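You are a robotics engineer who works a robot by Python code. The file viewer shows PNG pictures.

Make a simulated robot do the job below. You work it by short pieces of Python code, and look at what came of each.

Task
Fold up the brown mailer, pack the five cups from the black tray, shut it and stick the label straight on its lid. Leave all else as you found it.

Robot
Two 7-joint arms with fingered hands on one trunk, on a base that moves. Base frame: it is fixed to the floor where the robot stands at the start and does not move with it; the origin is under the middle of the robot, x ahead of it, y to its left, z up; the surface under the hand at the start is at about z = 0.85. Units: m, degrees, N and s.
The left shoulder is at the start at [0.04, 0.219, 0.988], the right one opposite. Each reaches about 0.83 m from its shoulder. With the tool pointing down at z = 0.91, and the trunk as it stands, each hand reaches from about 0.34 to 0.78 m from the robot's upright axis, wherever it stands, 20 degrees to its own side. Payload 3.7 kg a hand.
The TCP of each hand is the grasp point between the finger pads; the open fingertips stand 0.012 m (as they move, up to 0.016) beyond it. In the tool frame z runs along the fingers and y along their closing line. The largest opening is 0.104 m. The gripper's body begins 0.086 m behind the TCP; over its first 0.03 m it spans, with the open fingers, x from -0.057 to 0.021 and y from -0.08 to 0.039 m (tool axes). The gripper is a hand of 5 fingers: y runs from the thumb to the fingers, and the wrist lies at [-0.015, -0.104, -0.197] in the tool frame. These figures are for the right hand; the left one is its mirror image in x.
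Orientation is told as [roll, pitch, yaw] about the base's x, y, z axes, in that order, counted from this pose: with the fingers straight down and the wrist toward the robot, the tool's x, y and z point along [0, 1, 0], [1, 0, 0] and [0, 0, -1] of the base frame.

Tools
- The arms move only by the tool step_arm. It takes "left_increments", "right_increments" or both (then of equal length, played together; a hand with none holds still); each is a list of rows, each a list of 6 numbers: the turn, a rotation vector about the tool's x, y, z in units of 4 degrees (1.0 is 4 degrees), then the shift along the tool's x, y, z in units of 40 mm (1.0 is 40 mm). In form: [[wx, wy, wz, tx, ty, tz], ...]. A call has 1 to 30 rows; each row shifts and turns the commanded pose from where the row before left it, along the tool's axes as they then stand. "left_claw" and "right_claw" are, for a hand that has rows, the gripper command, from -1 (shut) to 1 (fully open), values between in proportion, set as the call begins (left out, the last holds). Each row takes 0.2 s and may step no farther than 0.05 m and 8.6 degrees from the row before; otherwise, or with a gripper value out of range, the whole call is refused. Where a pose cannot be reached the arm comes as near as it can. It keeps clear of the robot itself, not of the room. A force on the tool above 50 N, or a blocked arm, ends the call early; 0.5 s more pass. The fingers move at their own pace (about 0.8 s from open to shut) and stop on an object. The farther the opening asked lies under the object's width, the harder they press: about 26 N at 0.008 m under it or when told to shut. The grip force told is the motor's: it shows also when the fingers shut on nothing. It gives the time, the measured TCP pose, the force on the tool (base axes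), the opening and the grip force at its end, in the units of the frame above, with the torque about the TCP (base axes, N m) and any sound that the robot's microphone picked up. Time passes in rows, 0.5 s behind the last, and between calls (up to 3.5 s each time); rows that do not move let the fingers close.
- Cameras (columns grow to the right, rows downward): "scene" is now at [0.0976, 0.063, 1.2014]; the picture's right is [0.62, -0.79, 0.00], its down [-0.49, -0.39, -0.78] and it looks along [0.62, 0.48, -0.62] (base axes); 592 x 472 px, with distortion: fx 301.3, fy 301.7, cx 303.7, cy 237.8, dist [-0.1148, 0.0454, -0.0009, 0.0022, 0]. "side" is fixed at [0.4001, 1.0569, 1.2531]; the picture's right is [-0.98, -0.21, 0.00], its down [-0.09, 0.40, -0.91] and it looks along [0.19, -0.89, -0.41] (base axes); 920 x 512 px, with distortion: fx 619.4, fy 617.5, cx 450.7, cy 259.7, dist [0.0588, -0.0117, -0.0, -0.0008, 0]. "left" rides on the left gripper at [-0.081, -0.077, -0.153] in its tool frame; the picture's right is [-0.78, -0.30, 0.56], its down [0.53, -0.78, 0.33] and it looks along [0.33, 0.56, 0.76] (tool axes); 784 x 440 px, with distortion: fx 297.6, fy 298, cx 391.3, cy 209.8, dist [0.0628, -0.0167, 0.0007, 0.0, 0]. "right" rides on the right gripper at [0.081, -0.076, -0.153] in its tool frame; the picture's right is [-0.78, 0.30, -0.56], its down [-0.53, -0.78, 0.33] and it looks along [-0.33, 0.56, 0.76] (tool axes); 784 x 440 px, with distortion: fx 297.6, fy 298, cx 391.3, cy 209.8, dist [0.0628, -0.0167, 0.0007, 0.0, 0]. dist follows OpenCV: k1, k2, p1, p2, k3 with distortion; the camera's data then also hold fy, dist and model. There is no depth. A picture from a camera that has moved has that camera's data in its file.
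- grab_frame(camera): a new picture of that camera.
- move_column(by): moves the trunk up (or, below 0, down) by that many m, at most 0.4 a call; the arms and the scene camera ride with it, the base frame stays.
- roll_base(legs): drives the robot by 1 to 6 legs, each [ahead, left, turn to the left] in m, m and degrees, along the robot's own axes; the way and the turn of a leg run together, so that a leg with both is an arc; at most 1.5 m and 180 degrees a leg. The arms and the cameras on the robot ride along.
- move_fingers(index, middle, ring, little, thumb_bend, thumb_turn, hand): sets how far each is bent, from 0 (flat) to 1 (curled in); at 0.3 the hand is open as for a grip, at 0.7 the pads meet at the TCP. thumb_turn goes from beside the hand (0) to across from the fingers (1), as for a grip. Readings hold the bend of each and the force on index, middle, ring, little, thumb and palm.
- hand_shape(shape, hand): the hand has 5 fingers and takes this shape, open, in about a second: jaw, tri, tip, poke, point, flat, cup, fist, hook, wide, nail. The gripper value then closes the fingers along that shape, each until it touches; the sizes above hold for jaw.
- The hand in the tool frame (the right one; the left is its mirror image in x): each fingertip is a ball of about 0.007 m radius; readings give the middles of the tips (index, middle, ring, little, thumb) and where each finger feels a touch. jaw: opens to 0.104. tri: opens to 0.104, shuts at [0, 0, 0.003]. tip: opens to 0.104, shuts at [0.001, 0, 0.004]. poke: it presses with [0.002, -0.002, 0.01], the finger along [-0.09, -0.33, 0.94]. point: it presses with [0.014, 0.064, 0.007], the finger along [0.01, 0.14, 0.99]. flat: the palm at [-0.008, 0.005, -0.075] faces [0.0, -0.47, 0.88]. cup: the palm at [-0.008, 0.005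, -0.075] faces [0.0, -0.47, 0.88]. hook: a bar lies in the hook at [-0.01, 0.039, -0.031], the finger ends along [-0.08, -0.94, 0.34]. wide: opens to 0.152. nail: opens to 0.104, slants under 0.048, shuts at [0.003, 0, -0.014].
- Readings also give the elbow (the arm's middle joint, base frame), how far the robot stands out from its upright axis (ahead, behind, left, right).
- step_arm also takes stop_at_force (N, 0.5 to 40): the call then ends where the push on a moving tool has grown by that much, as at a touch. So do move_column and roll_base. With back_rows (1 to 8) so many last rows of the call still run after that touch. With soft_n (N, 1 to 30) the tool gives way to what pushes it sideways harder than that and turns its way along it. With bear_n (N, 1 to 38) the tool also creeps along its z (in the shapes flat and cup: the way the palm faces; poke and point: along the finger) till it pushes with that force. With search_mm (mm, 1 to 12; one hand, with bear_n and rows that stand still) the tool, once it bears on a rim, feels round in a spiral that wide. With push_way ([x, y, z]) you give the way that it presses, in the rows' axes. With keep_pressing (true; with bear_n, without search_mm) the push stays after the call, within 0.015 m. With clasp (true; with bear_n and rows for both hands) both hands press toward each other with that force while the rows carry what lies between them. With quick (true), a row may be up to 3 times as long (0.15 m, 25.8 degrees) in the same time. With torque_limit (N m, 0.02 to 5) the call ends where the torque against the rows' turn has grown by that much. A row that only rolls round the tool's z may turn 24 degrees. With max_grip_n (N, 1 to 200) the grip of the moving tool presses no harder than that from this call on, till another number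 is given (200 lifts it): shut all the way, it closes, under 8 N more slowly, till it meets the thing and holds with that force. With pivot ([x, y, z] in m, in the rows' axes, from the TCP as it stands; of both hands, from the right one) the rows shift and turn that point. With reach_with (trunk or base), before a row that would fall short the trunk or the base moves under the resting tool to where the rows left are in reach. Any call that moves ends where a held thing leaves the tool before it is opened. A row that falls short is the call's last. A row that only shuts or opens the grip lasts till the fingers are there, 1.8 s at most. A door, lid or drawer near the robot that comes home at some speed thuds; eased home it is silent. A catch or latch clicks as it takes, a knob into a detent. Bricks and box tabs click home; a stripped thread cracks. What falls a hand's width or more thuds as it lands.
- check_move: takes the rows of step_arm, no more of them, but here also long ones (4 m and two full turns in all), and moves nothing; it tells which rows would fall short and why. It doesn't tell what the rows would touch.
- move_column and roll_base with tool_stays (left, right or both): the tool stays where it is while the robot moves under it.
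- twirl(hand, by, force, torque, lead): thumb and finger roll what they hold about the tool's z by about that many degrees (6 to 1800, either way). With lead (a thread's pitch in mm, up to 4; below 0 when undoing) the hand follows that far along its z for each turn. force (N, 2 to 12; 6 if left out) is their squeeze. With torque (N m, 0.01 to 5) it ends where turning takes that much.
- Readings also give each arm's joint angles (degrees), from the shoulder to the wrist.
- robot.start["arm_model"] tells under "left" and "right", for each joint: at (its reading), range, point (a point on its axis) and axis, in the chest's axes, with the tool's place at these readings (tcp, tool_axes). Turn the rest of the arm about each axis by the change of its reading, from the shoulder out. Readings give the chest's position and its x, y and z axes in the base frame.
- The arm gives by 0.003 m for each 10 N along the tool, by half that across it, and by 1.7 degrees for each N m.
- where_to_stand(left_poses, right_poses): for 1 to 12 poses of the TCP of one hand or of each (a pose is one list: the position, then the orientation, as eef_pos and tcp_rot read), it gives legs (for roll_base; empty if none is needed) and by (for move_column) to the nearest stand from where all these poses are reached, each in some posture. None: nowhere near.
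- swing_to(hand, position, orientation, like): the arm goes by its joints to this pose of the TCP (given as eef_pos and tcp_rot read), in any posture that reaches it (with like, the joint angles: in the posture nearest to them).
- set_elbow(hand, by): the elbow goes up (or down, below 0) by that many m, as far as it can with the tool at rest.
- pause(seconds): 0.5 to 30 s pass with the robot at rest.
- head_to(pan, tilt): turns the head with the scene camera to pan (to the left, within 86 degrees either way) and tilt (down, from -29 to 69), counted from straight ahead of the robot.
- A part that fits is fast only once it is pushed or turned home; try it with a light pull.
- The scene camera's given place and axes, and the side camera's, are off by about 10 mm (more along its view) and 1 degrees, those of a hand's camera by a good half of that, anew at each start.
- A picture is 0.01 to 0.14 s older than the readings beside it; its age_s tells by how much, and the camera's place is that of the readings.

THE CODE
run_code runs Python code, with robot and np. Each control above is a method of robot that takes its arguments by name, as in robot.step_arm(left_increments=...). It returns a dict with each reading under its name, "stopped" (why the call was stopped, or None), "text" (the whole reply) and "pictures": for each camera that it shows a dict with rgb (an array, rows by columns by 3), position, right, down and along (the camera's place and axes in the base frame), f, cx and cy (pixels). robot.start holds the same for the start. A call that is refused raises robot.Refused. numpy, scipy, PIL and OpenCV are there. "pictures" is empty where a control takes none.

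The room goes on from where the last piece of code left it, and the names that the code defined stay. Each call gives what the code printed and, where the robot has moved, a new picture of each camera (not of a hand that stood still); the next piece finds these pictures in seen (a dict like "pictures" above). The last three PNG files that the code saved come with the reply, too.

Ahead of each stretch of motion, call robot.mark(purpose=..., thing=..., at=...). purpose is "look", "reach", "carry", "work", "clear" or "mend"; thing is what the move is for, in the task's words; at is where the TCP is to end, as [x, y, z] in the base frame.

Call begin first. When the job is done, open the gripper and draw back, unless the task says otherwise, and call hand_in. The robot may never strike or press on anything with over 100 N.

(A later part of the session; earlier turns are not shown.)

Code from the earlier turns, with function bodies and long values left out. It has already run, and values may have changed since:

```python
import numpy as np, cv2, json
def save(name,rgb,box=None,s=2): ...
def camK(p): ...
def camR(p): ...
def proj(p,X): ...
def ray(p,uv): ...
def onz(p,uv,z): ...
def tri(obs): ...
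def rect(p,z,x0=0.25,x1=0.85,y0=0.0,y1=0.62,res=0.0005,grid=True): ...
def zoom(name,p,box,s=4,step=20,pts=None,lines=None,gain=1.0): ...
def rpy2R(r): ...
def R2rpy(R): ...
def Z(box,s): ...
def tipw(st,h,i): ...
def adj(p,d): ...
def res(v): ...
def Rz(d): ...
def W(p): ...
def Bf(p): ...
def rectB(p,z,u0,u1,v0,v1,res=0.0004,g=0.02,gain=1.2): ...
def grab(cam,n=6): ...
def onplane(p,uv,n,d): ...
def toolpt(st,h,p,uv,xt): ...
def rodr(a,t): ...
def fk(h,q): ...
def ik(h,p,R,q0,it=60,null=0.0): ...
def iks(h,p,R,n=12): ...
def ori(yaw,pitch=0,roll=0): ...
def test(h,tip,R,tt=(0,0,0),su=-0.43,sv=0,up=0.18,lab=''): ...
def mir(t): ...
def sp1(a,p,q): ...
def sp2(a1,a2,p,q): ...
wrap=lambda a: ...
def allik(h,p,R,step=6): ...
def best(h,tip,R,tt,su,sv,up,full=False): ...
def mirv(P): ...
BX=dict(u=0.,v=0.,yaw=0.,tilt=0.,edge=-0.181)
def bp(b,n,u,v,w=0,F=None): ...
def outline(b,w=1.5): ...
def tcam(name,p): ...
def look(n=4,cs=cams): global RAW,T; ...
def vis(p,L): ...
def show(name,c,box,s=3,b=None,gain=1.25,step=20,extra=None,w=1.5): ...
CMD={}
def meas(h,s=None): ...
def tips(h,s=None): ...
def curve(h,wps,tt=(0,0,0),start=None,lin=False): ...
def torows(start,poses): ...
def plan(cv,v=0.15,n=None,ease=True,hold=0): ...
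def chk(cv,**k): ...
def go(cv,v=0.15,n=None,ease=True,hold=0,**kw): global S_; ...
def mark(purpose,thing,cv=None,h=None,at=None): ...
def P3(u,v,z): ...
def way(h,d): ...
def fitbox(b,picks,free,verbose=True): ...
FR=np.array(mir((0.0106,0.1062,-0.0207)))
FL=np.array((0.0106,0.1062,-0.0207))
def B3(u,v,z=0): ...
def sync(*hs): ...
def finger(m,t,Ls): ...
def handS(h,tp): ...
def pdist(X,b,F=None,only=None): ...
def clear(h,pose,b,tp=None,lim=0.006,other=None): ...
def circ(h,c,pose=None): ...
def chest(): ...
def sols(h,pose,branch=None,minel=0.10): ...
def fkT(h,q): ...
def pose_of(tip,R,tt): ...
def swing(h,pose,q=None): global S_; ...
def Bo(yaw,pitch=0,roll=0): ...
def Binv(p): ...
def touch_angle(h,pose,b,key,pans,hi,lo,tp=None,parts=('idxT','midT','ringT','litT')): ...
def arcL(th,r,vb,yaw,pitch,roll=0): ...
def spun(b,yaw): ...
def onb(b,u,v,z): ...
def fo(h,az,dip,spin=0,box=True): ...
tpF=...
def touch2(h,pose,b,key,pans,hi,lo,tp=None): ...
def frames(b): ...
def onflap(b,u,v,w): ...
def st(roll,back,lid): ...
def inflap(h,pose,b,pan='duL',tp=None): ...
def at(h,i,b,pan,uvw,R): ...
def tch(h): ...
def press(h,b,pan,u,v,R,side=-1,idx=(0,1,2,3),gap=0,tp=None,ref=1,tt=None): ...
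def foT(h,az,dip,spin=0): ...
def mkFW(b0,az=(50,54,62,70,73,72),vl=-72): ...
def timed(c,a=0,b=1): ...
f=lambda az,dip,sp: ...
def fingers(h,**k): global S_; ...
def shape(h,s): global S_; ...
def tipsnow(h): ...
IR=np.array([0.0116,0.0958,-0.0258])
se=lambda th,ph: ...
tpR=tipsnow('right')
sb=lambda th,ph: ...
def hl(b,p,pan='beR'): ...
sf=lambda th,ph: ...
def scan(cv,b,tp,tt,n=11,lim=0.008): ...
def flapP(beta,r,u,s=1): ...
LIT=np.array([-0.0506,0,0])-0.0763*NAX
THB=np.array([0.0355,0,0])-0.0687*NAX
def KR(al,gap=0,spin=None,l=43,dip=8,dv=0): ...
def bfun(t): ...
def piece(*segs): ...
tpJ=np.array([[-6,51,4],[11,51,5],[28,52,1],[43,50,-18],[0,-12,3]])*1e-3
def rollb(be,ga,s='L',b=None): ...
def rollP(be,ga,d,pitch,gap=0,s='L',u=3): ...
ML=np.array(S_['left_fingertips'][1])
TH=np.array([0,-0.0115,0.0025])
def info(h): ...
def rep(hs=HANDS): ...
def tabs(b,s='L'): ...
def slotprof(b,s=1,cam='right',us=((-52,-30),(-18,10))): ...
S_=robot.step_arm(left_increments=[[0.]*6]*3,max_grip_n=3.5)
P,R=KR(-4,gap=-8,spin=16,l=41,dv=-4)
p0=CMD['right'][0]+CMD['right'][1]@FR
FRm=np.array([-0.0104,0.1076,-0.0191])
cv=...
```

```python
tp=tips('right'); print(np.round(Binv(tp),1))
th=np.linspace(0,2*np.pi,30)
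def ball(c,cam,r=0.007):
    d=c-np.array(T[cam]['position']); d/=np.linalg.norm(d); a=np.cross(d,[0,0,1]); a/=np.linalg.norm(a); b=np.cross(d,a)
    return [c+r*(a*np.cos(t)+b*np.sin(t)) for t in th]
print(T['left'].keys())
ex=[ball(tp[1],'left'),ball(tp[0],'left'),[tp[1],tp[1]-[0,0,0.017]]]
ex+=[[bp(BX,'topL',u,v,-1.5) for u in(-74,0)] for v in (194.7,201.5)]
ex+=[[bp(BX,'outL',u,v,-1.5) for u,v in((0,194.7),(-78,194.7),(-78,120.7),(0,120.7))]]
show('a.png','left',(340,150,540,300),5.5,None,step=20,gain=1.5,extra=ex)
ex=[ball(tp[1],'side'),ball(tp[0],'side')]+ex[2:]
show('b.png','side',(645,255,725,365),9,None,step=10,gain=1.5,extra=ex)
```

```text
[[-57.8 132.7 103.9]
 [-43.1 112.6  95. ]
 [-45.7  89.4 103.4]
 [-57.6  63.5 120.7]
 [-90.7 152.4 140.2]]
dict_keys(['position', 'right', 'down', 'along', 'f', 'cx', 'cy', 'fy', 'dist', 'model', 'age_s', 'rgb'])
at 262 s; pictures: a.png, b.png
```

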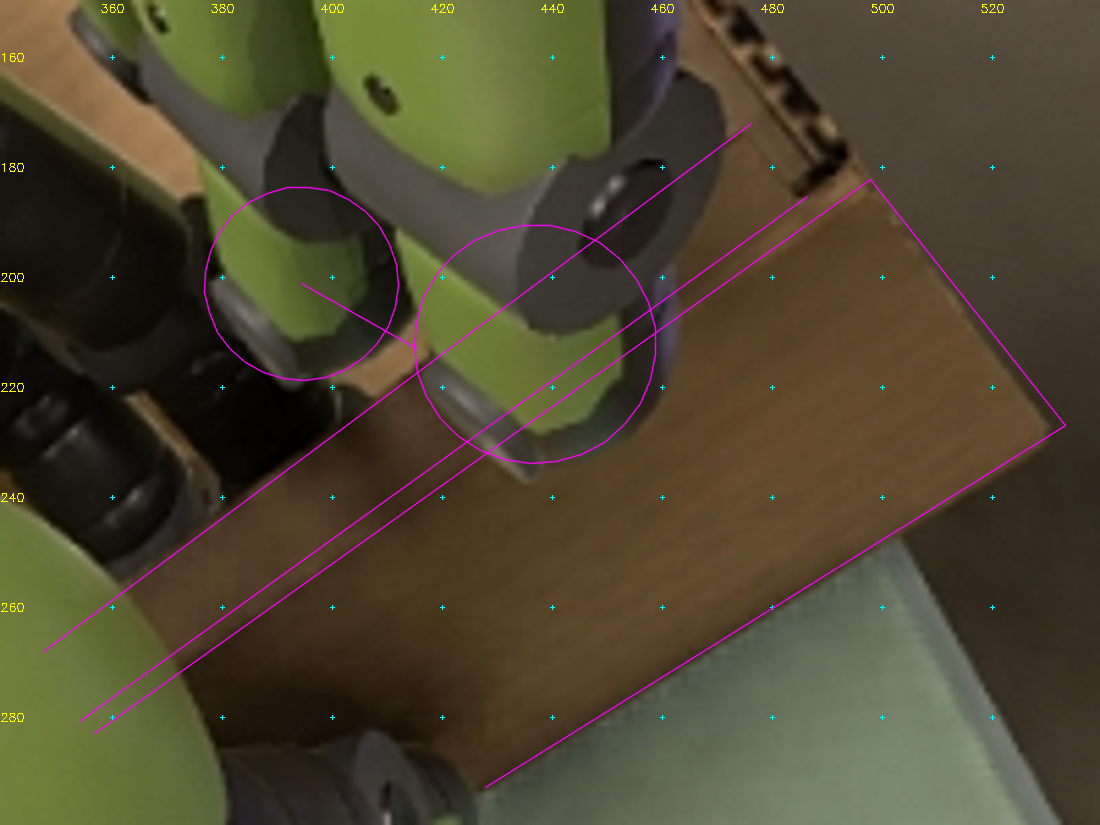

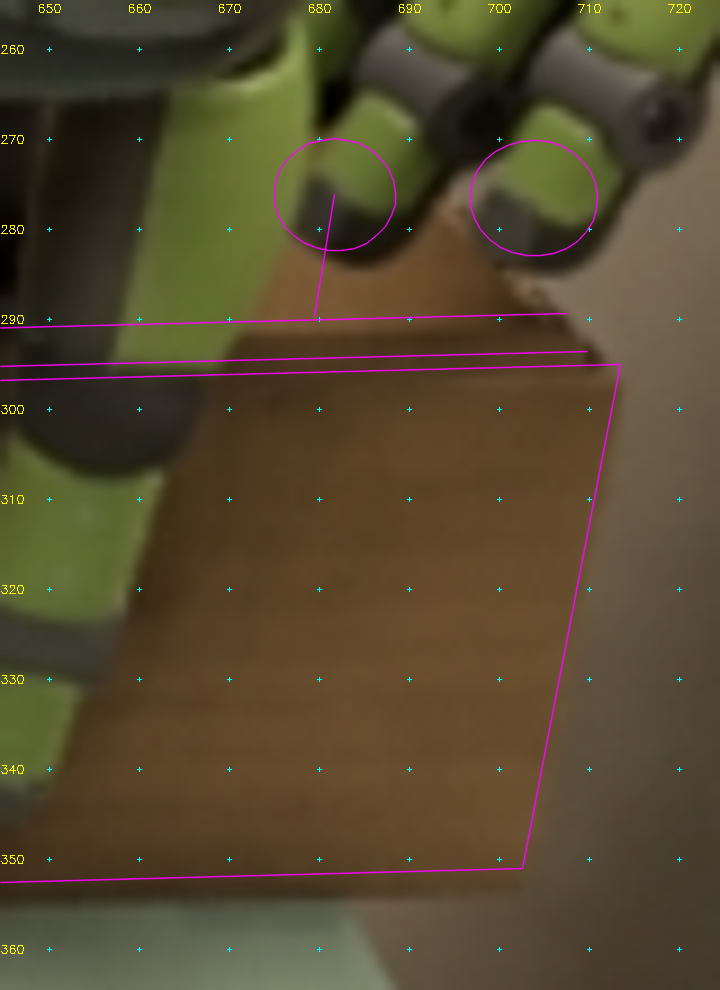

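```python
R=fo('right',15,62)
cv={'right':curve('right',[(B3(-45,113.8,81),R),(B3(-45,113,64),R)],FRm)}
mark('work','tabs of the left side wall',cv)
go(cv,n=7,hold=2)
info('right'); info('left'); print(S_['text'][-600:])
look(4); tp=tips('right')
ex=[ball(tp[1],'left')]+[[bp(BX,'topL',u,v,-1.5) for u in(-74,0)] for v in (194.7,201.5)]+[[bp(BX,'outL',u,v,-1.5) for u,v in((0,194.7),(-78,194.7),(-78,120.7),(0,120.7))]]
show('a.png','left',(340,150,540,300),5.5,None,step=20,gain=1.5,extra=ex)
show('b.png','side',(545,225,725,365),5.5,None,step=10,gain=1.5)
```

```text
t 264.2 stopped: None {}
  left tcp [-131.8   66.2   31.3] err [ 1.4  0.8 -0.6] 0.4deg F [0.9 0.4 3. ] ff [1.5, 0.9, 0.6, 0.1, 3.6, 0.0] open 0.0087 q [69, 41, -73, 100, 94, -67, -34] elb z 0.21
  right tcp [-273.1   36.8   96.2] err [2.1 0.6 9.6] 2.6deg F [-4.2 -1.9 13.2] ff [0.0, 13.0, 0.0, 0.0, 0.0, 0.0] open 0.0 q [96, 9, -90, 118, 78, -87, 89] elb z 0.33
[[0.0128, 0.0959, -0.0239], [-0.0101, 0.1086, -0.0251], [-0.0321, 0.0966, -0.0238], [-0.0543, 0.0738, -0.0331], [0.0404, 0.0575, -0.0473]] [0.0, 0.0, 0.0, 0.02, 0.7, 0.0] grip 0.1
[[-57.0, 134.0, 87.0], [-39.0, 115.0, 84.0], [-45.0, 90.0, 86.0], [-57.0, 64.0, 103.0], [-92.0, 153.0, 122.0]] [None, [-0.0081, 0.1162, -0.0247], None, None, None] {}
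[[-0.0075, -0.0002, 0.0008], [0.0108, -0.0016, -0.0013], [0.0273, -0.0015, -0.009], [0.0431, 0.0203, -0.012], [0.0023, -0.0206, 0.005]] [0.73, 0.73, 0.75, 0.62, 0.7, 1.0] grip 2.9
[[-12.0, 110.0, 31.0], [6.0, 110.0, 33.0], [22.0, 108.0, 40.0], [37.0, 85.0, 42.0], [-1.0, 129.0, 27.0]] [[-0.0073, -0.0058, -0.0004], [0.0111, -0.0081, 0.0002], [0.0263, -0.0072, -0.0083], None, [0.0023, -0.0147, 0.004]] {}
251], [-0.0321, 0.0966, -0.0238], [-0.0543, 0.0738, -0.0331], [0.0404, 0.0575, -0.0473]]
right_touch: [-, [-0.0081, 0.1162, -0.0247], -, -, -]
right_joint angles: [95.6, 9.0, -90.2, 118.1, 77.6, -87.3, 88.8]
right_elbow: [0.289, 0.0428, 1.1773]
right joints allow a turn about the tool's z of: [110.0, -150.0]
trunk travel left (down, up): [-0.384, 0.088]
robot x, y, heading: [-0.1017, 0.2283, 9.2]
stands out: [0.509, 0.357, 0.487, 0.309]
chest position: [-0.1034, 0.2295, 1.1423]
chest axes: [[0.987, 0.1607, -0.0004], [-0.1607, 0.987, -0.0004], [0.0003, 0.0004, 1.0]]
head pan, tilt: [-0.1, 50.1]
at 264 s; pictures: scene, right, side, a.png, b.png
```

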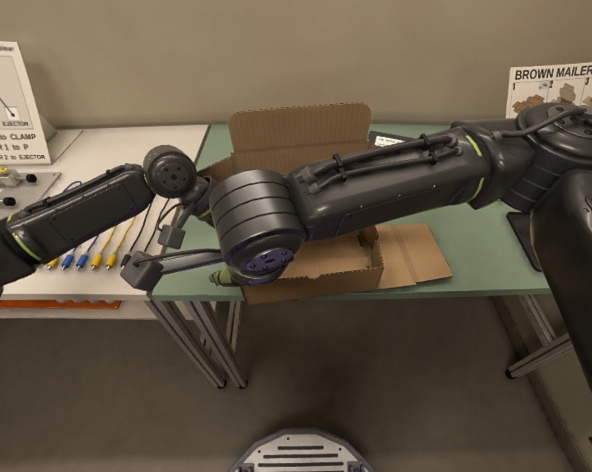

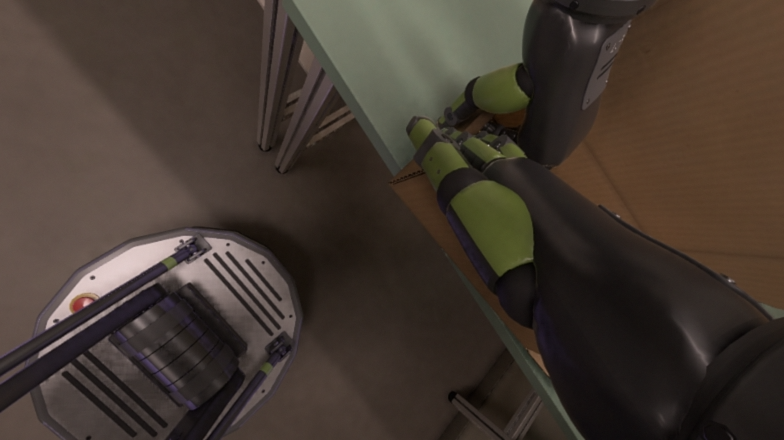

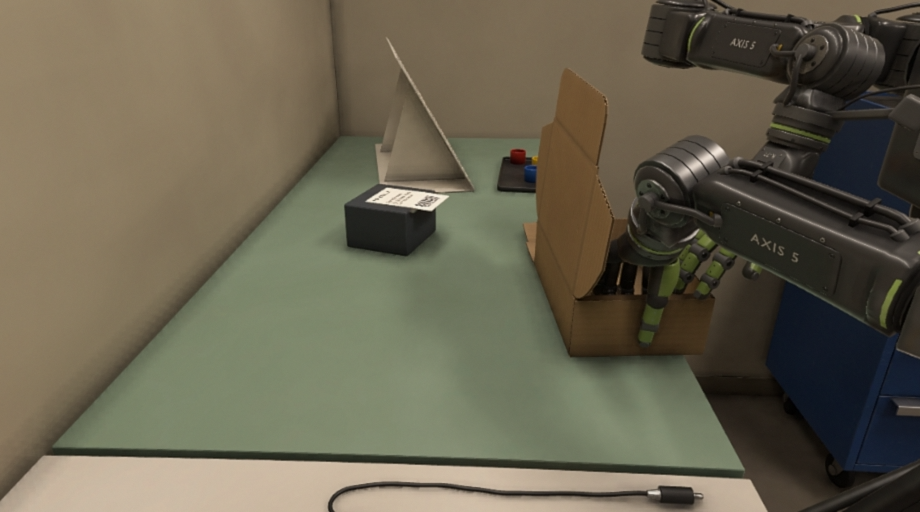

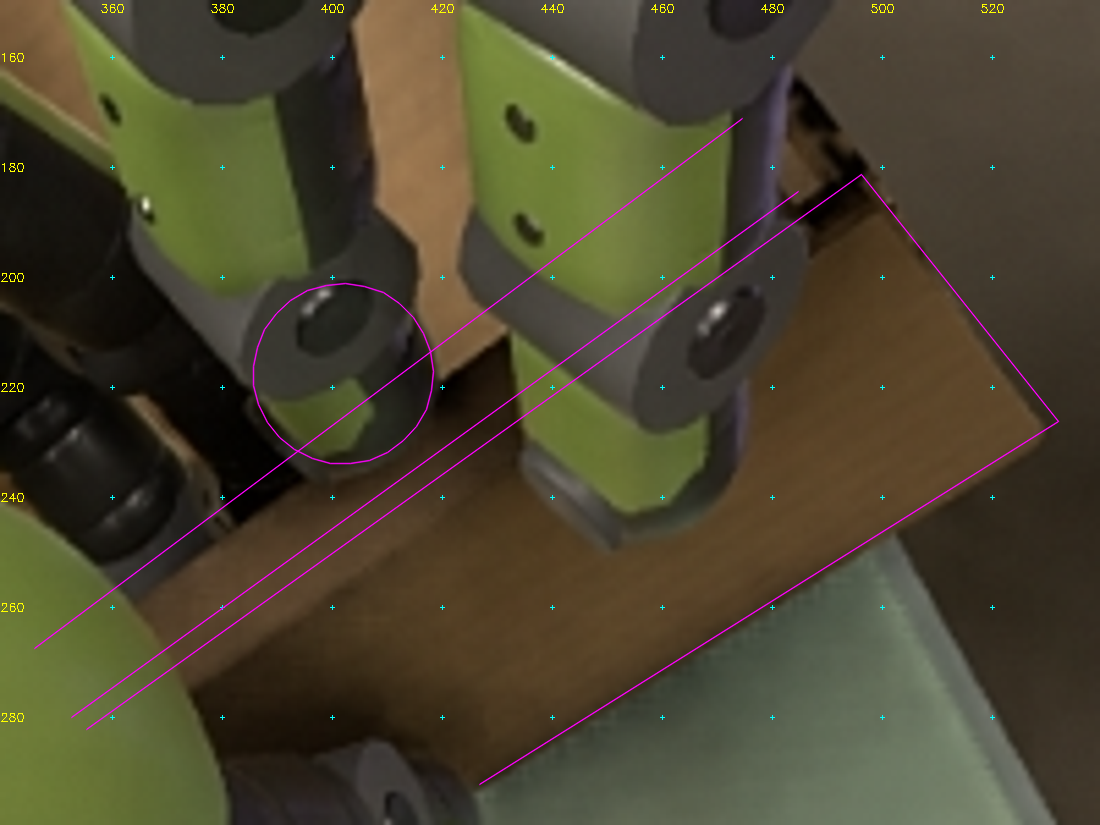

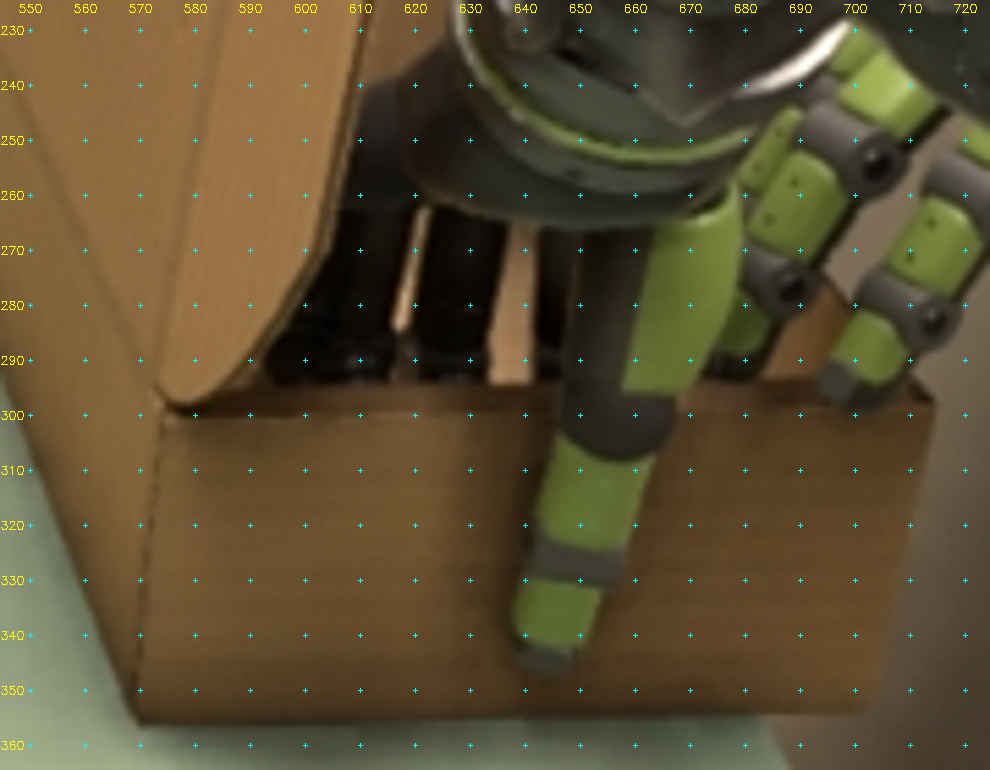

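```python
R=fo('right',15,62)
cv={'right':curve('right',[(B3(-50,110.5,46),R)],FRm),'left':(lambda t,p=CMD['left']:p,0.001)}
mark('work','tabs of the left side wall',cv,h='right')
go(cv,n=7,hold=3,max_grip_n=10)
info('right'); info('left')
look(4); tp=tips('right')
ex=[ball(tp[1],'left')]+[[bp(BX,'topL',u,v,-1.5) for u in(-74,0)] for v in (194.7,201.5)]+[[bp(BX,'outL',u,v,-1.5) for u,v in((0,194.7),(-78,194.7),(-78,120.7),(0,120.7))]]
show('a.png','left',(340,150,540,300),5.5,None,step=20,gain=1.5,extra=ex)
show('b.png','side',(545,225,725,365),5.5,None,step=10,gain=1.5)
```

```text
extra {'heard': 'click, click'}
t 266.7 stopped: None {'heard': 'click, click'}
  left tcp [-132.4   66.2   31.7] err [ 0.8  0.8 -0.2] 0.4deg F [2.5 1.3 0.2] ff [1.2, 0.9, 0.8, 0.0, 3.7, 0.0] open 0.0094 q [69, 41, -73, 100, 94, -67, -34] elb z 0.21
  right tcp [-275.1   36.9   86.1] err [ 4.8  3.8 17.5] 6.4deg F [-3.7 -3.4 28. ] ff [0.0, 28.7, 0.0, 0.0, 0.0, 0.0] open 0.0 q [95, 9, -92, 121, 72, -87, 92] elb z 0.32
  >> heard: click, click
[[0.0128, 0.0959, -0.0239], [-0.0123, 0.1099, -0.0238], [-0.0321, 0.0966, -0.0238], [-0.0539, 0.0737, -0.0341], [0.0404, 0.0575, -0.0473]] [0.0, 0.0, 0.0, 0.01, 0.7, 0.0] grip 0.1
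[[-59.0, 134.0, 83.0], [-39.0, 113.0, 79.0], [-46.0, 91.0, 83.0], [-59.0, 65.0, 99.0], [-95.0, 152.0, 116.0]] [None, [-0.0093, 0.1166, -0.0237], None, None, None] {'heard': 'click, click'}
[[-0.0075, -0.0002, 0.0008], [0.0108, -0.0016, -0.0013], [0.027, -0.0039, -0.0093], [0.0431, 0.0203, -0.012], [0.0035, -0.0214, 0.0041]] [0.73, 0.73, 0.75, 0.62, 0.7, 1.0] grip 3.4
[[-13.0, 110.0, 31.0], [5.0, 110.0, 33.0], [22.0, 111.0, 41.0], [36.0, 85.0, 43.0], [-1.0, 130.0, 29.0]] [[-0.0082, -0.0063, -0.0001], [0.0113, -0.0072, -0.001], [0.0261, -0.0084, -0.0077], None, [0.0021, -0.0161, 0.0042]] {'heard': 'click, click'}
at 267 s; pictures: scene, right, side, a.png, b.png
```

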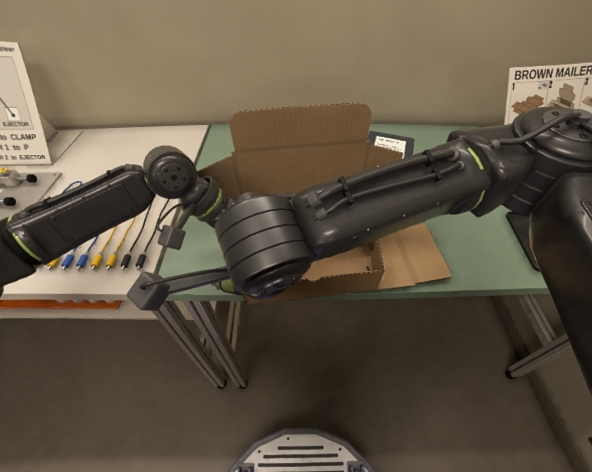

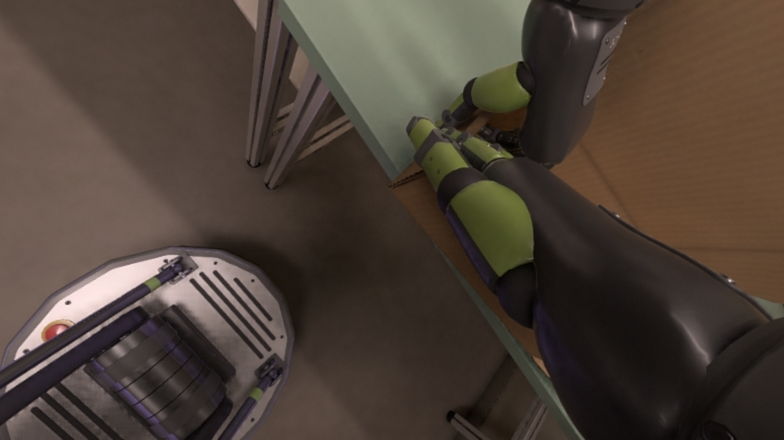

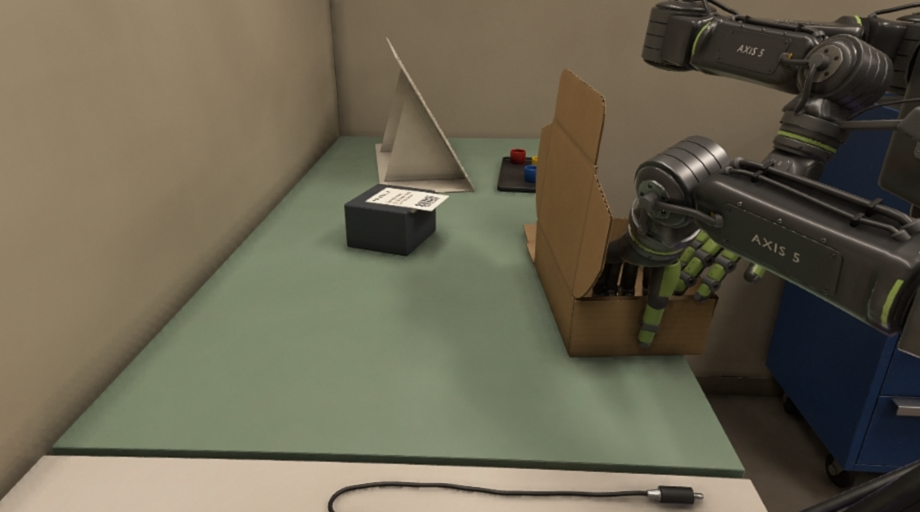

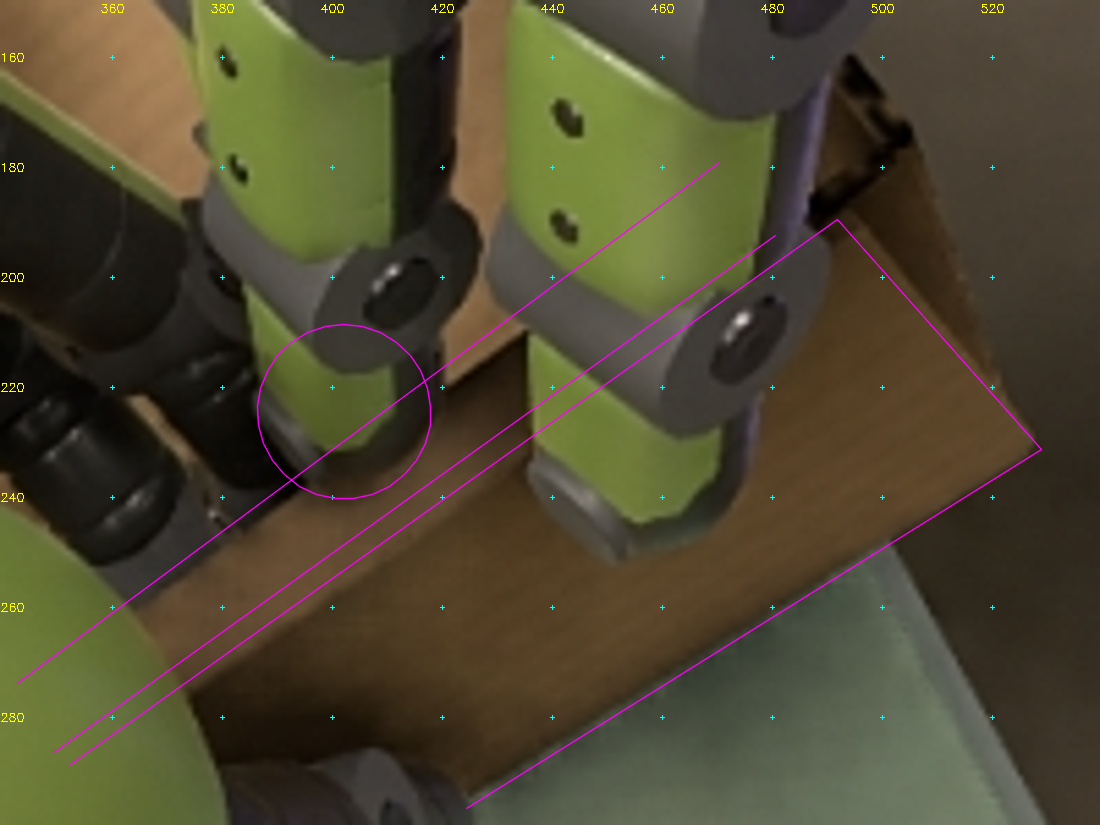

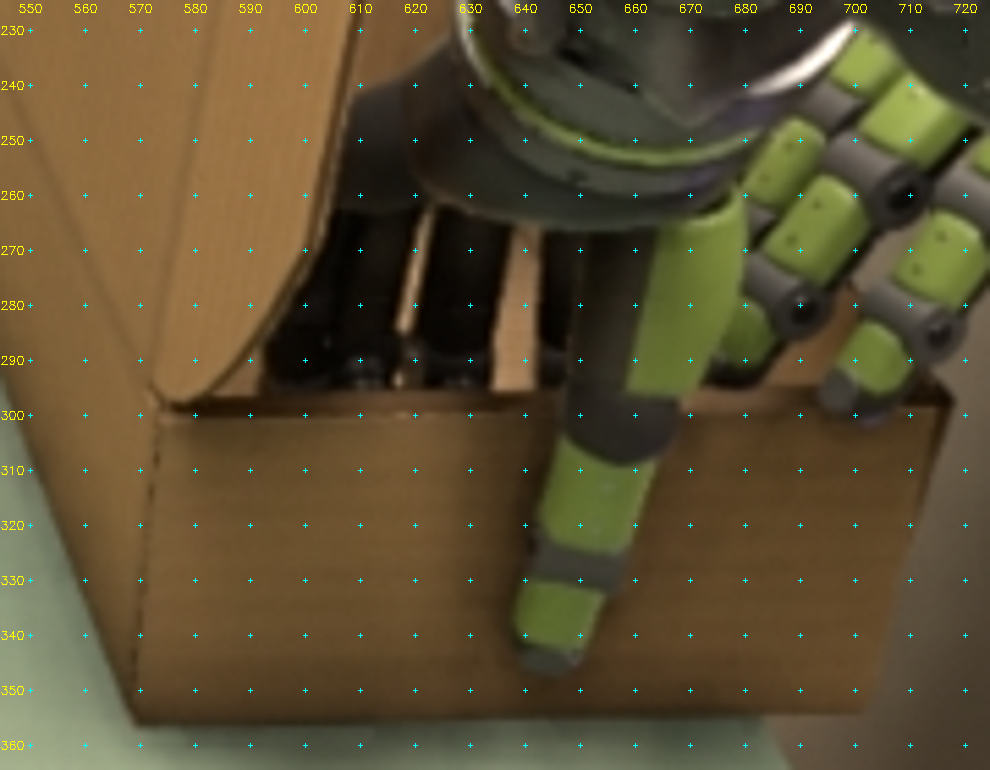

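```python
BX.update(topL=90,inL=90,outL=90,front=86)
B0=dict(BX)
BN=dict(BX,u=-0.1007,v=-0.0122,yaw=-10)
BX.update(BN)
MR=ML*[-1,1,1]
def S1(h,P,R,tt):
    s=sols(h,(P-R@tt,R),False); return [(round(a[0]),np.round(a[1]).astype(int).tolist()) for a in s[:1]] if s else None
print('tpJ',tpJ,'tpR',tpR)
for k in [(54,0,52,45),(72,2,54,44),(90,10,55,40),(92,45,51,30),(90,72,46,24),(89,115,45,14),(88,135,48,7),(88,146,57,-3)]:
    P,R=rollP(*k,s='R'); print(k,np.round(Binv(P)),S1('right',P,R,MR))
for az,dip in((-15,62),(-25,62),(-5,62),(-15,70)):
    print('left press',az,dip,S1('left',B3(-45,-113,60),fo('left',az,dip),FL))
for az in (45,55,65): print('entry',az,S1('right',B3(-58,-250,-21),fo('right',az,10,15),IR))
print('pinch',S1('left',B3(3,119,33),Bo(-90,-3),np.zeros(3)))
BX.update(B0)
```

```text
tpJ [[-0.006  0.051  0.004]
 [ 0.011  0.051  0.005]
 [ 0.028  0.052  0.001]
 [ 0.043  0.05  -0.018]
 [ 0.    -0.012  0.003]] tpR [[ 0.01210936  0.09581653 -0.02567169]
 [-0.00800949 -0.01291413 -0.04948084]
 [-0.02365607 -0.01622814 -0.05459961]
 [-0.04091607 -0.01575015 -0.05958597]
 [ 0.09455367  0.00492552 -0.06586823]]
(54, 0, 52, 45) [   3. -206.  104.] [(30, [15, 53, -12, 92, 134, -72, -80])]
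(72, 2, 54, 44) [   3. -169.  128.] [(37, [19, 50, -12, 98, 127, -69, -71])]
(90, 10, 55, 40) [   3. -119.  138.] [(41, [28, 51, -24, 103, 122, -60, -63])]
(92, 45, 51, 30) [  3. -84. 123.] [(39, [51, 57, -54, 105, 122, -49, -56])]
(90, 72, 46, 24) [  3. -76. 103.] [(38, [70, 59, -78, 106, 125, -42, -56])]
(89, 115, 45, 14) [  3. -72.  69.] [(39, [89, 55, -102, 105, 124, -37, -51])]
(88, 135, 48, 7) [  3. -76.  52.] [(39, [95, 51, -108, 105, 118, -38, -43])]
(88, 146, 57, -3) [  3. -76.  36.] [(40, [92, 47, -102, 104, 105, -49, -30])]
left press -15 62 [(28, [112, 7, -108, 116, 88, -65, 83])]
left press -25 62 [(28, [117, 9, -114, 116, 92, -56, 70])]
left press -5 62 [(29, [99, 6, -96, 113, 81, -82, 93])]
left press -15 70 [(31, [101, 8, -96, 107, 92, -80, 74])]
entry 45 [(24, [-42, 39, 12, 117, 105, -29, -60])]
entry 55 [(28, [-38, 53, 6, 110, 126, -32, -76])]
entry 65 [(38, [-28, 51, 6, 102, 122, -50, -75])]
pinch [(46, [83, 37, -90, 78, 116, -69, -67])]
at 267 s; pictures: none, as the robot has not moved
```

```python
robot.mark(purpose='reach',thing='left side wall of the mailer',at=[round(float(x),4) for x in W(CMD['left'][0])])
fingers('left',index=0.8,middle=0.8,ring=0.8); info('left')
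def carry(b0,b1,pose):
    "pose moved along with the box from b0 to b1"
    Rr=Rz(b1['yaw']-b0['yaw']); c0=np.array([b0['u'],b0['v'],0]); c1=np.array([b1['u'],b1['v'],0])
    return Rr@(pose[0]-c0)+c1,Rr@pose[1]
def bmix(b0,b1,t): return {k:(b0[k]*(1-t)+b1.get(k,b0[k])*t) for k in b0}
pl=carry(B0,BN,CMD['left'])
cl=curve('left',[(pl[0]+[0,0,0.001],pl[1])])
w1=[(B3(-52,110,112),fo('right',15,62)),(B3(-62,30,138),fo('right',42,54))]
BX.update(BN); w1+=[(B3(-45,-110,128),fo('right',70,36)),(B3(-12,-172,84),fo('right',80,25))]; BX.update(B0)
cr=curve('right',w1,FRm)
cv={'right':cr,'left':timed(cl,0.3,0.95)}
sm=lambda t,a,b:(lambda x:x*x*(3-2*x))(min(max((t-a)/(b-a),0),1))
scan(cv,lambda t:bmix(B0,BN,sm(t,0.3,0.95)),{'right':tpF['right'],'left':S_['left_fingertips']},{'right':FRm,'left':np.zeros(3)},n=11,lim=0.006)
chk(cv)
```

```text
t 268.8 stopped: None {}
  left tcp [-133.4   65.9   32.7] err [-0.2  0.5  0.8] 0.4deg F [ 0.1 -0.   0.6] ff [1.3, 3.0, 2.0, 0.1, 5.0, 0.0] open 0.0085 q [69, 41, -73, 100, 94, -67, -34] elb z 0.21
[[-0.0057, -0.001, -0.0009], [0.0117, -0.0032, -0.0023], [0.0252, -0.0042, -0.01], [0.0431, 0.0203, -0.012], [0.0031, -0.0228, 0.005]] [0.74, 0.74, 0.76, 0.62, 0.7, 1.0]
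[[-0.0057, -0.001, -0.0009], [0.0117, -0.0032, -0.0023], [0.0252, -0.0042, -0.01], [0.0431, 0.0203, -0.012], [0.0031, -0.0228, 0.005]] [0.74, 0.74, 0.76, 0.62, 0.7, 1.0] grip 5.3
[[-12.0, 110.0, 34.0], [5.0, 111.0, 35.0], [19.0, 111.0, 43.0], [35.0, 85.0, 43.0], [-2.0, 132.0, 29.0]] [[-0.0053, -0.0069, -0.0008], [0.0115, -0.0083, -0.0021], [0.0242, -0.0052, -0.0108], None, [0.0026, -0.0175, 0.0042]] {}
0.00 r [-50, 110, 46] {'idx/feL': 2, 'idxT/feL': 2, 'mid/feL': 0, 'midT/feL': 0, 'idx/outL': 0, 'idxT/outL': 0, 'mid/outL': 1, 'midT/outL': 1, 'idx/topL': 0, 'idxT/topL': 0, 'mid/topL': -3, 'midT/topL': 0, 'mid/inL': -5, 'midT/inL': -5} 27 l [-6, 108, 32] {'idxT/feL': 2, 'thbT/feL': 2, 'midT/beL': 3, 'ringT/beL': 3, 'thbT/beL': 0, 'idxT/outL': 2, 'midT/outL': 1, 'ringT/outL': 1, 'thbT/outL': 1, 'idxT/inL': -5, 'midT/inL': -6, 'ringT/inL': -6} 44
0.10 r [-51, 110, 89] {'ring/hand': 5, 'ringT/hand': 5} 27 l [-6, 108, 32] {'idxT/feL': 2, 'thbT/feL': 2, 'midT/beL': 3, 'ringT/beL': 3, 'thbT/beL': 0, 'idxT/outL': 2, 'midT/outL': 1, 'ringT/outL': 1, 'thbT/outL': 1, 'idxT/inL': -5, 'midT/inL': -6, 'ringT/inL': -6, 'palm/hand': 5} 44
0.20 r [-52, 110, 114] {'ringT/hand': 5} 27 l [-6, 108, 32] {'idxT/feL': 2, 'thbT/feL': 2, 'midT/beL': 3, 'ringT/beL': 3, 'thbT/beL': 0, 'idxT/outL': 2, 'midT/outL': 1, 'ringT/outL': 1, 'thbT/outL': 1, 'idxT/inL': -5, 'midT/inL': -6, 'ringT/inL': -6, 'palm/hand': 5} 44
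0.30 r [-54, 93, 126] {} 21 l [-6, 108, 32] {'idxT/feL': 2, 'thbT/feL': 2, 'midT/beL': 3, 'ringT/beL': 3, 'thbT/beL': 0, 'idxT/outL': 2, 'midT/outL': 1, 'ringT/outL': 1, 'thbT/outL': 1, 'idxT/inL': -5, 'midT/inL': -6, 'ringT/inL': -6} 44
0.40 r [-58, 61, 135] {} 15 l [-3, 110, 32] {'idxT/feL': 2, 'thbT/feL': 1, 'midT/beL': 4, 'ringT/beL': 3, 'thbT/beL': 0, 'idxT/outL': 2, 'midT/outL': 1, 'ringT/outL': 2, 'thbT/outL': 0, 'idxT/inL': -4, 'midT/inL': -5, 'ringT/inL': -5} 45
0.50 r [-62, 28, 138] {} 10 l [4, 114, 32] {'idxT/feL': 3, 'thbT/feL': 1, 'midT/beL': 4, 'ringT/beL': 3, 'thbT/beL': 0, 'idxT/outL': 3, 'midT/outL': 2, 'ringT/outL': 2, 'thbT/outL': 0, 'idxT/inL': -4, 'midT/inL': -5, 'ringT/inL': -5} 48
0.60 r [-63, -6, 136] {} 6 l [15, 119, 32] {'idxT/feL': 3, 'thbT/feL': 1, 'midT/beL': 4, 'ringT/beL': 4, 'thbT/beL': 0, 'idxT/outL': 3, 'midT/outL': 2, 'ringT/outL': 2, 'thbT/outL': -1, 'idxT/inL': -3, 'midT/inL': -5, 'ringT/inL': -4} 52
0.70 r [-60, -43, 132] {} 6 l [26, 125, 33] {'idxT/feL': 3, 'thbT/feL': 1, 'midT/beL': 4, 'ringT/beL': 4, 'thbT/beL': 0, 'idxT/outL': 3, 'midT/outL': 2, 'ringT/outL': 2, 'thbT/outL': 0, 'idxT/inL': -4, 'midT/inL': -5, 'ringT/inL': -5} 51
0.80 r [-56, -76, 125] {} 11 l [35, 130, 33] {'idxT/feL': 2, 'thbT/feL': 1, 'midT/beL': 4, 'ringT/beL': 3, 'thbT/beL': 0, 'idxT/outL': 3, 'midT/outL': 2, 'ringT/outL': 2, 'thbT/outL': 0, 'idxT/inL': -4, 'midT/inL': -5, 'ringT/inL': -5} 48
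0.90 r [-51, -106, 108] {} 19 l [41, 133, 33] {'idxT/feL': 2, 'thbT/feL': 1, 'midT/beL': 3, 'ringT/beL': 3, 'thbT/beL': 0, 'idxT/outL': 2, 'midT/outL': 1, 'ringT/outL': 1, 'thbT/outL': 0, 'idxT/inL': -5, 'midT/inL': -6, 'ringT/inL': -5} 46
1.00 r [-44, -134, 84] {} 30 l [42, 133, 33] {'idxT/feL': 2, 'thbT/feL': 2, 'midT/beL': 3, 'ringT/beL': 3, 'thbT/beL': 0, 'idxT/outL': 2, 'midT/outL': 1, 'ringT/outL': 1, 'thbT/outL': 1, 'idxT/inL': -5, 'midT/inL': -6, 'ringT/inL': -6} 46
rows 14 every row is in reach
left fingertips at the last pose, as now bent (base frame): [[0.356, 0.425, 0.883], [0.373, 0.426, 0.884], [0.387, 0.425, 0.892], [0.403, 0.4, 0.893], [0.367, 0.447, 0.878]]
right fingertips at the last pose, as now bent (base frame): [[0.325, 0.136, 0.939], [0.35, 0.144, 0.94], [0.369, 0.129, 0.939], [0.386, 0.101, 0.946], [0.289, 0.099, 0.951]]
at 269 s; pictures: scene, side
```

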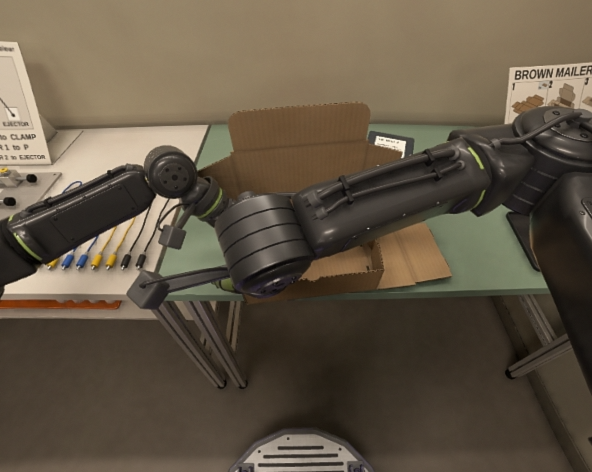

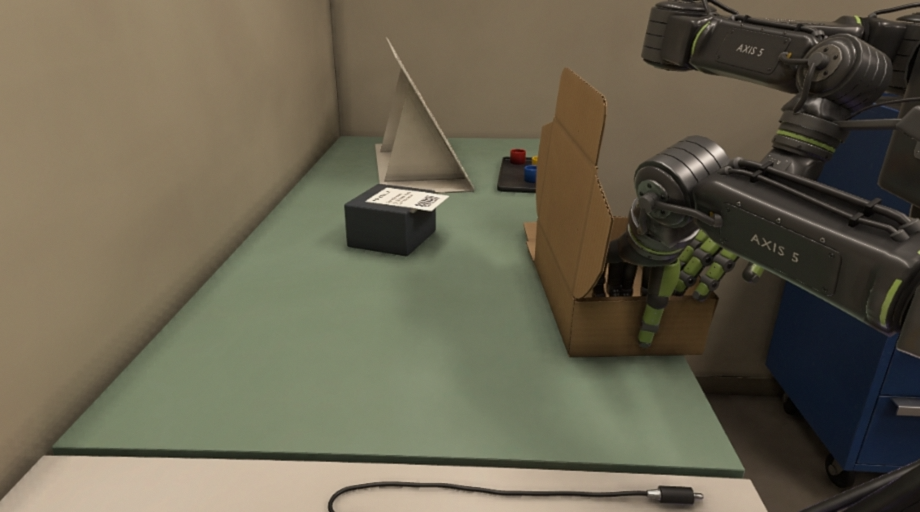

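```python
w1=[(B3(-53,110,110),fo('right',17,62)),(B3(-50,20,134),fo('right',60,50))]
BX.update(BN); w1+=[(B3(-35,-110,122),fo('right',84,32)),(B3(-10,-172,84),fo('right',82,25))]; BX.update(B0)
cr=curve('right',w1,FRm)
cl=curve('left',[(pl[0]+[0,-0.002,0.001],pl[1])])
cv={'right':cr,'left':timed(cl,0.3,0.97)}
for t in np.linspace(0.1,1,10):
    b=bmix(B0,BN,sm(t,0.3,0.97)); ps=cv['right'][0](t)
    print('%.1f'%t,clear('right',ps,b,tpF['right'],0.008,other=('left',cv['left'][0](t),S_['left_fingertips'])),round(sols('right',ps,False)[0][0]))
mark('carry','brown mailer',cv,h='left')
go(cv,v=0.15,max_grip_n=12)
info('left')
look(4)
show('a.png','scene',(200,80,480,340),4,BN,step=20)
show('b.png','side',(460,60,740,370),3.4,BN,step=20,gain=1.3)
```

```text
0.1 {'ring/hand': 7, 'ringT/hand': 5} 27
0.2 {'midT/hand': 7, 'ringT/hand': 4} 25
0.3 {'midT/hand': 5, 'ringT/hand': 5} 20
0.4 {} 17
0.5 {} 16
0.6 {} 17
0.7 {} 17
0.8 {} 22
0.9 {} 27
1.0 {} 33
t 273.0 stopped: None {}
  left tcp [-86.5  93.5  31.9] err [ 1.8 -0.  -1. ] 0.7deg F [-0.3  0.   2. ] ff [2.6, 2.4, 0.0, 0.0, 5.2, 0.0] open 0.0093 q [71, 35, -71, 81, 103, -79, -63] elb z 0.22
  right tcp [-179.7 -270.    39.3] err [1.2 0.8 1.6] 0.5deg F [ 0.7 -0.9  1. ] ff [0.1, 0.0, 0.1, 0.0, 0.1, 0.0] open 0.0 q [57, 80, -72, 111, 126, -44, -64] elb z 0.26
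[[-0.0057, -0.001, -0.0009], [0.0111, -0.0041, -0.0018], [0.0256, -0.005, -0.0108], [0.0431, 0.0203, -0.012], [0.0024, -0.0229, 0.0051]] [0.73, 0.74, 0.76, 0.62, 0.7, 1.0] grip 5.0
[[38.0, 134.0, 33.0], [55.0, 131.0, 34.0], [69.0, 126.0, 43.0], [77.0, 97.0, 42.0], [53.0, 152.0, 28.0]] [[-0.0068, -0.0057, -0.0013], [0.0097, -0.009, -0.0019], None, None, [0.0032, -0.0174, 0.0044]] {}
at 273 s; pictures: scene, right, left, side, a.png, b.png
```

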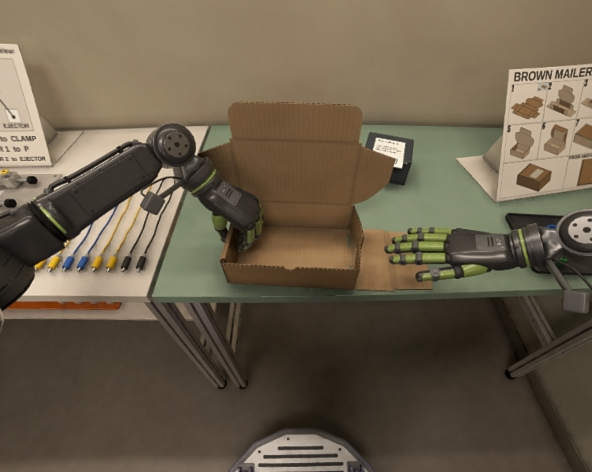

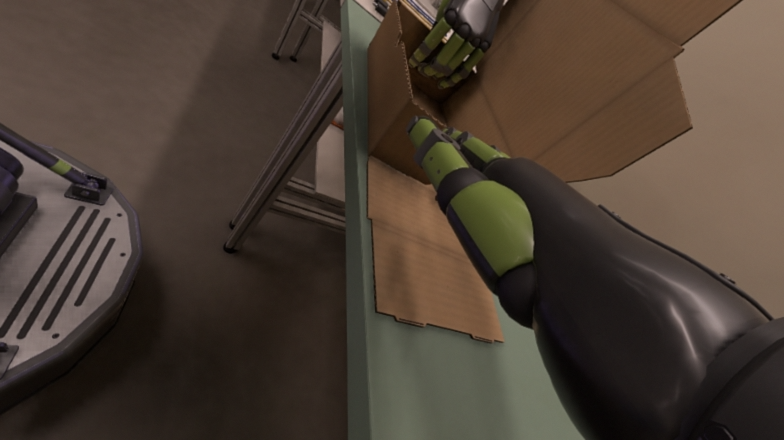

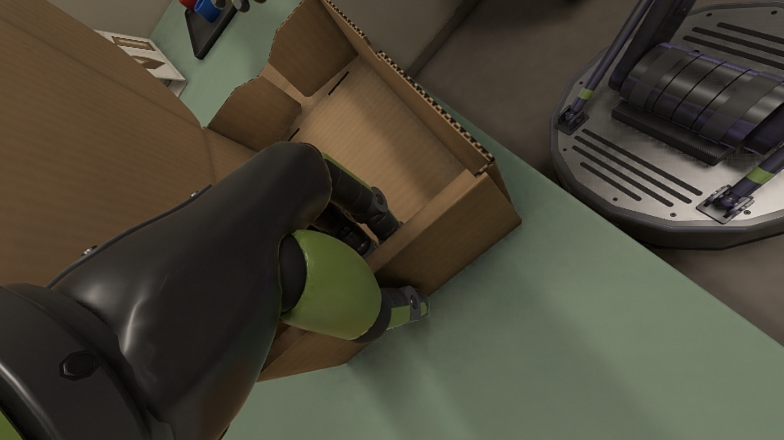

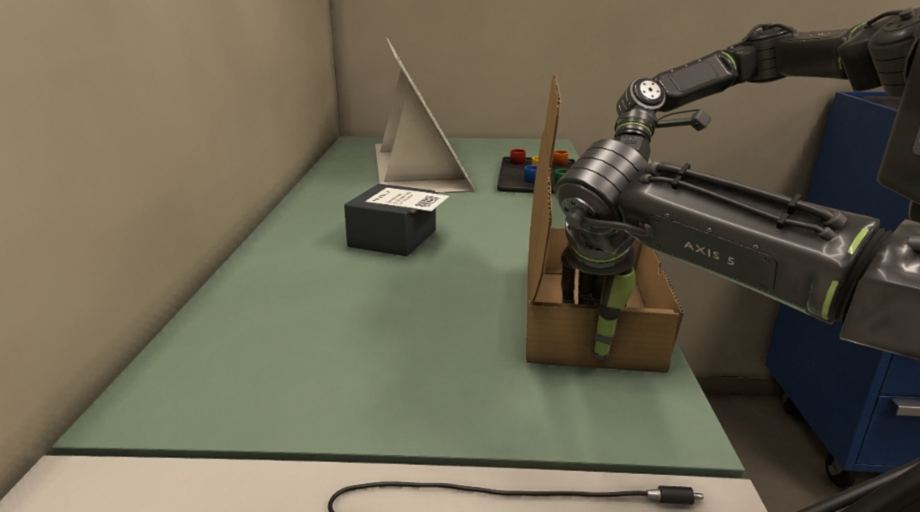

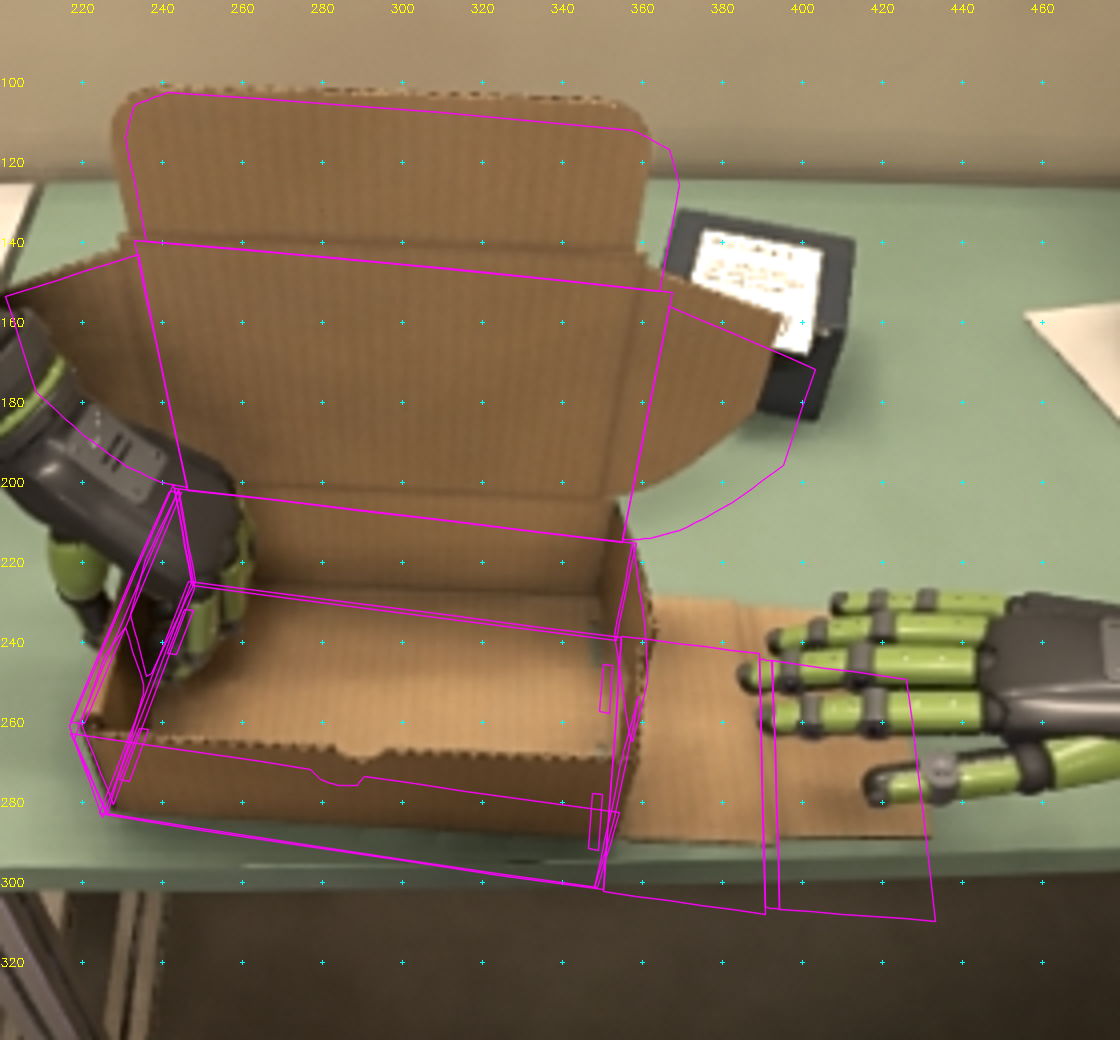

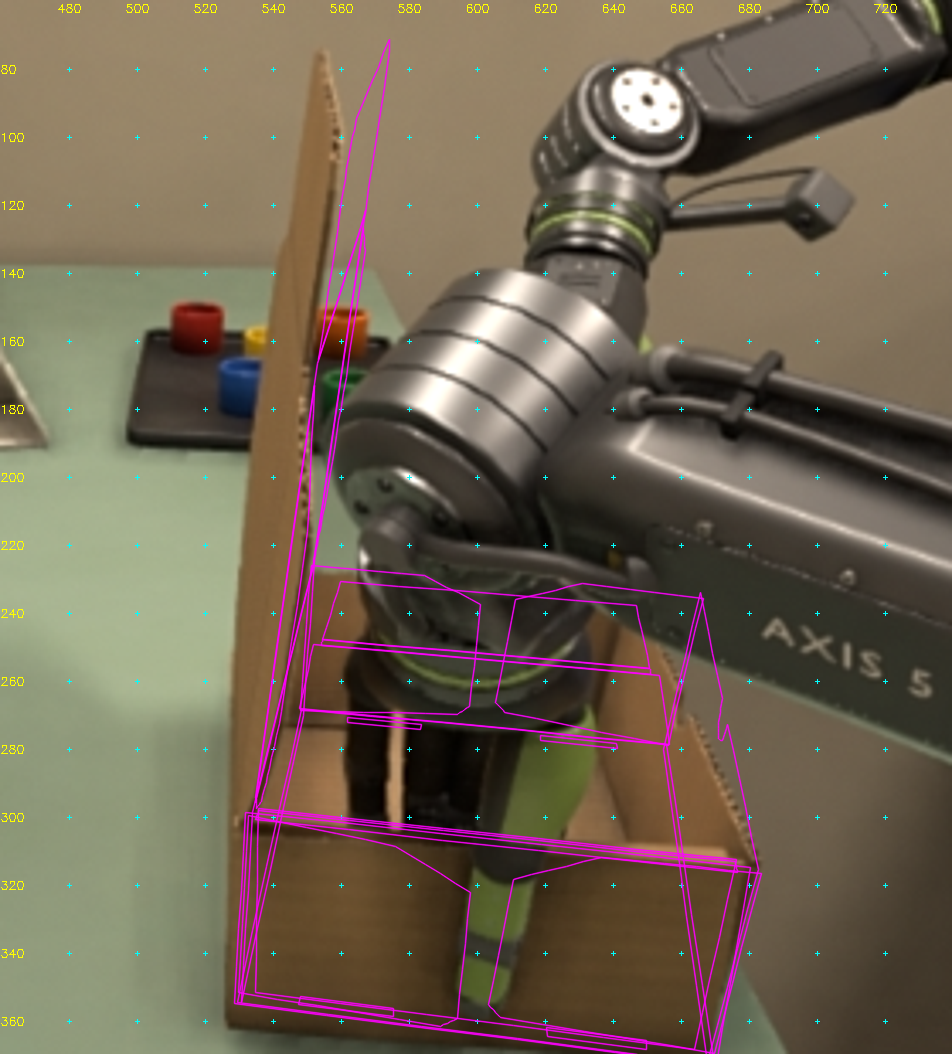

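```python
show('a.png','scene',(210,190,450,310),5,None,step=10)
show('b.png','right',(330,130,530,370),4.5,None,step=10,gain=1.3)
show('c.png','left',(190,0,550,260),3.2,None,step=20,gain=1.5)
```

```text
at 273 s; pictures: a.png, b.png, c.png
```

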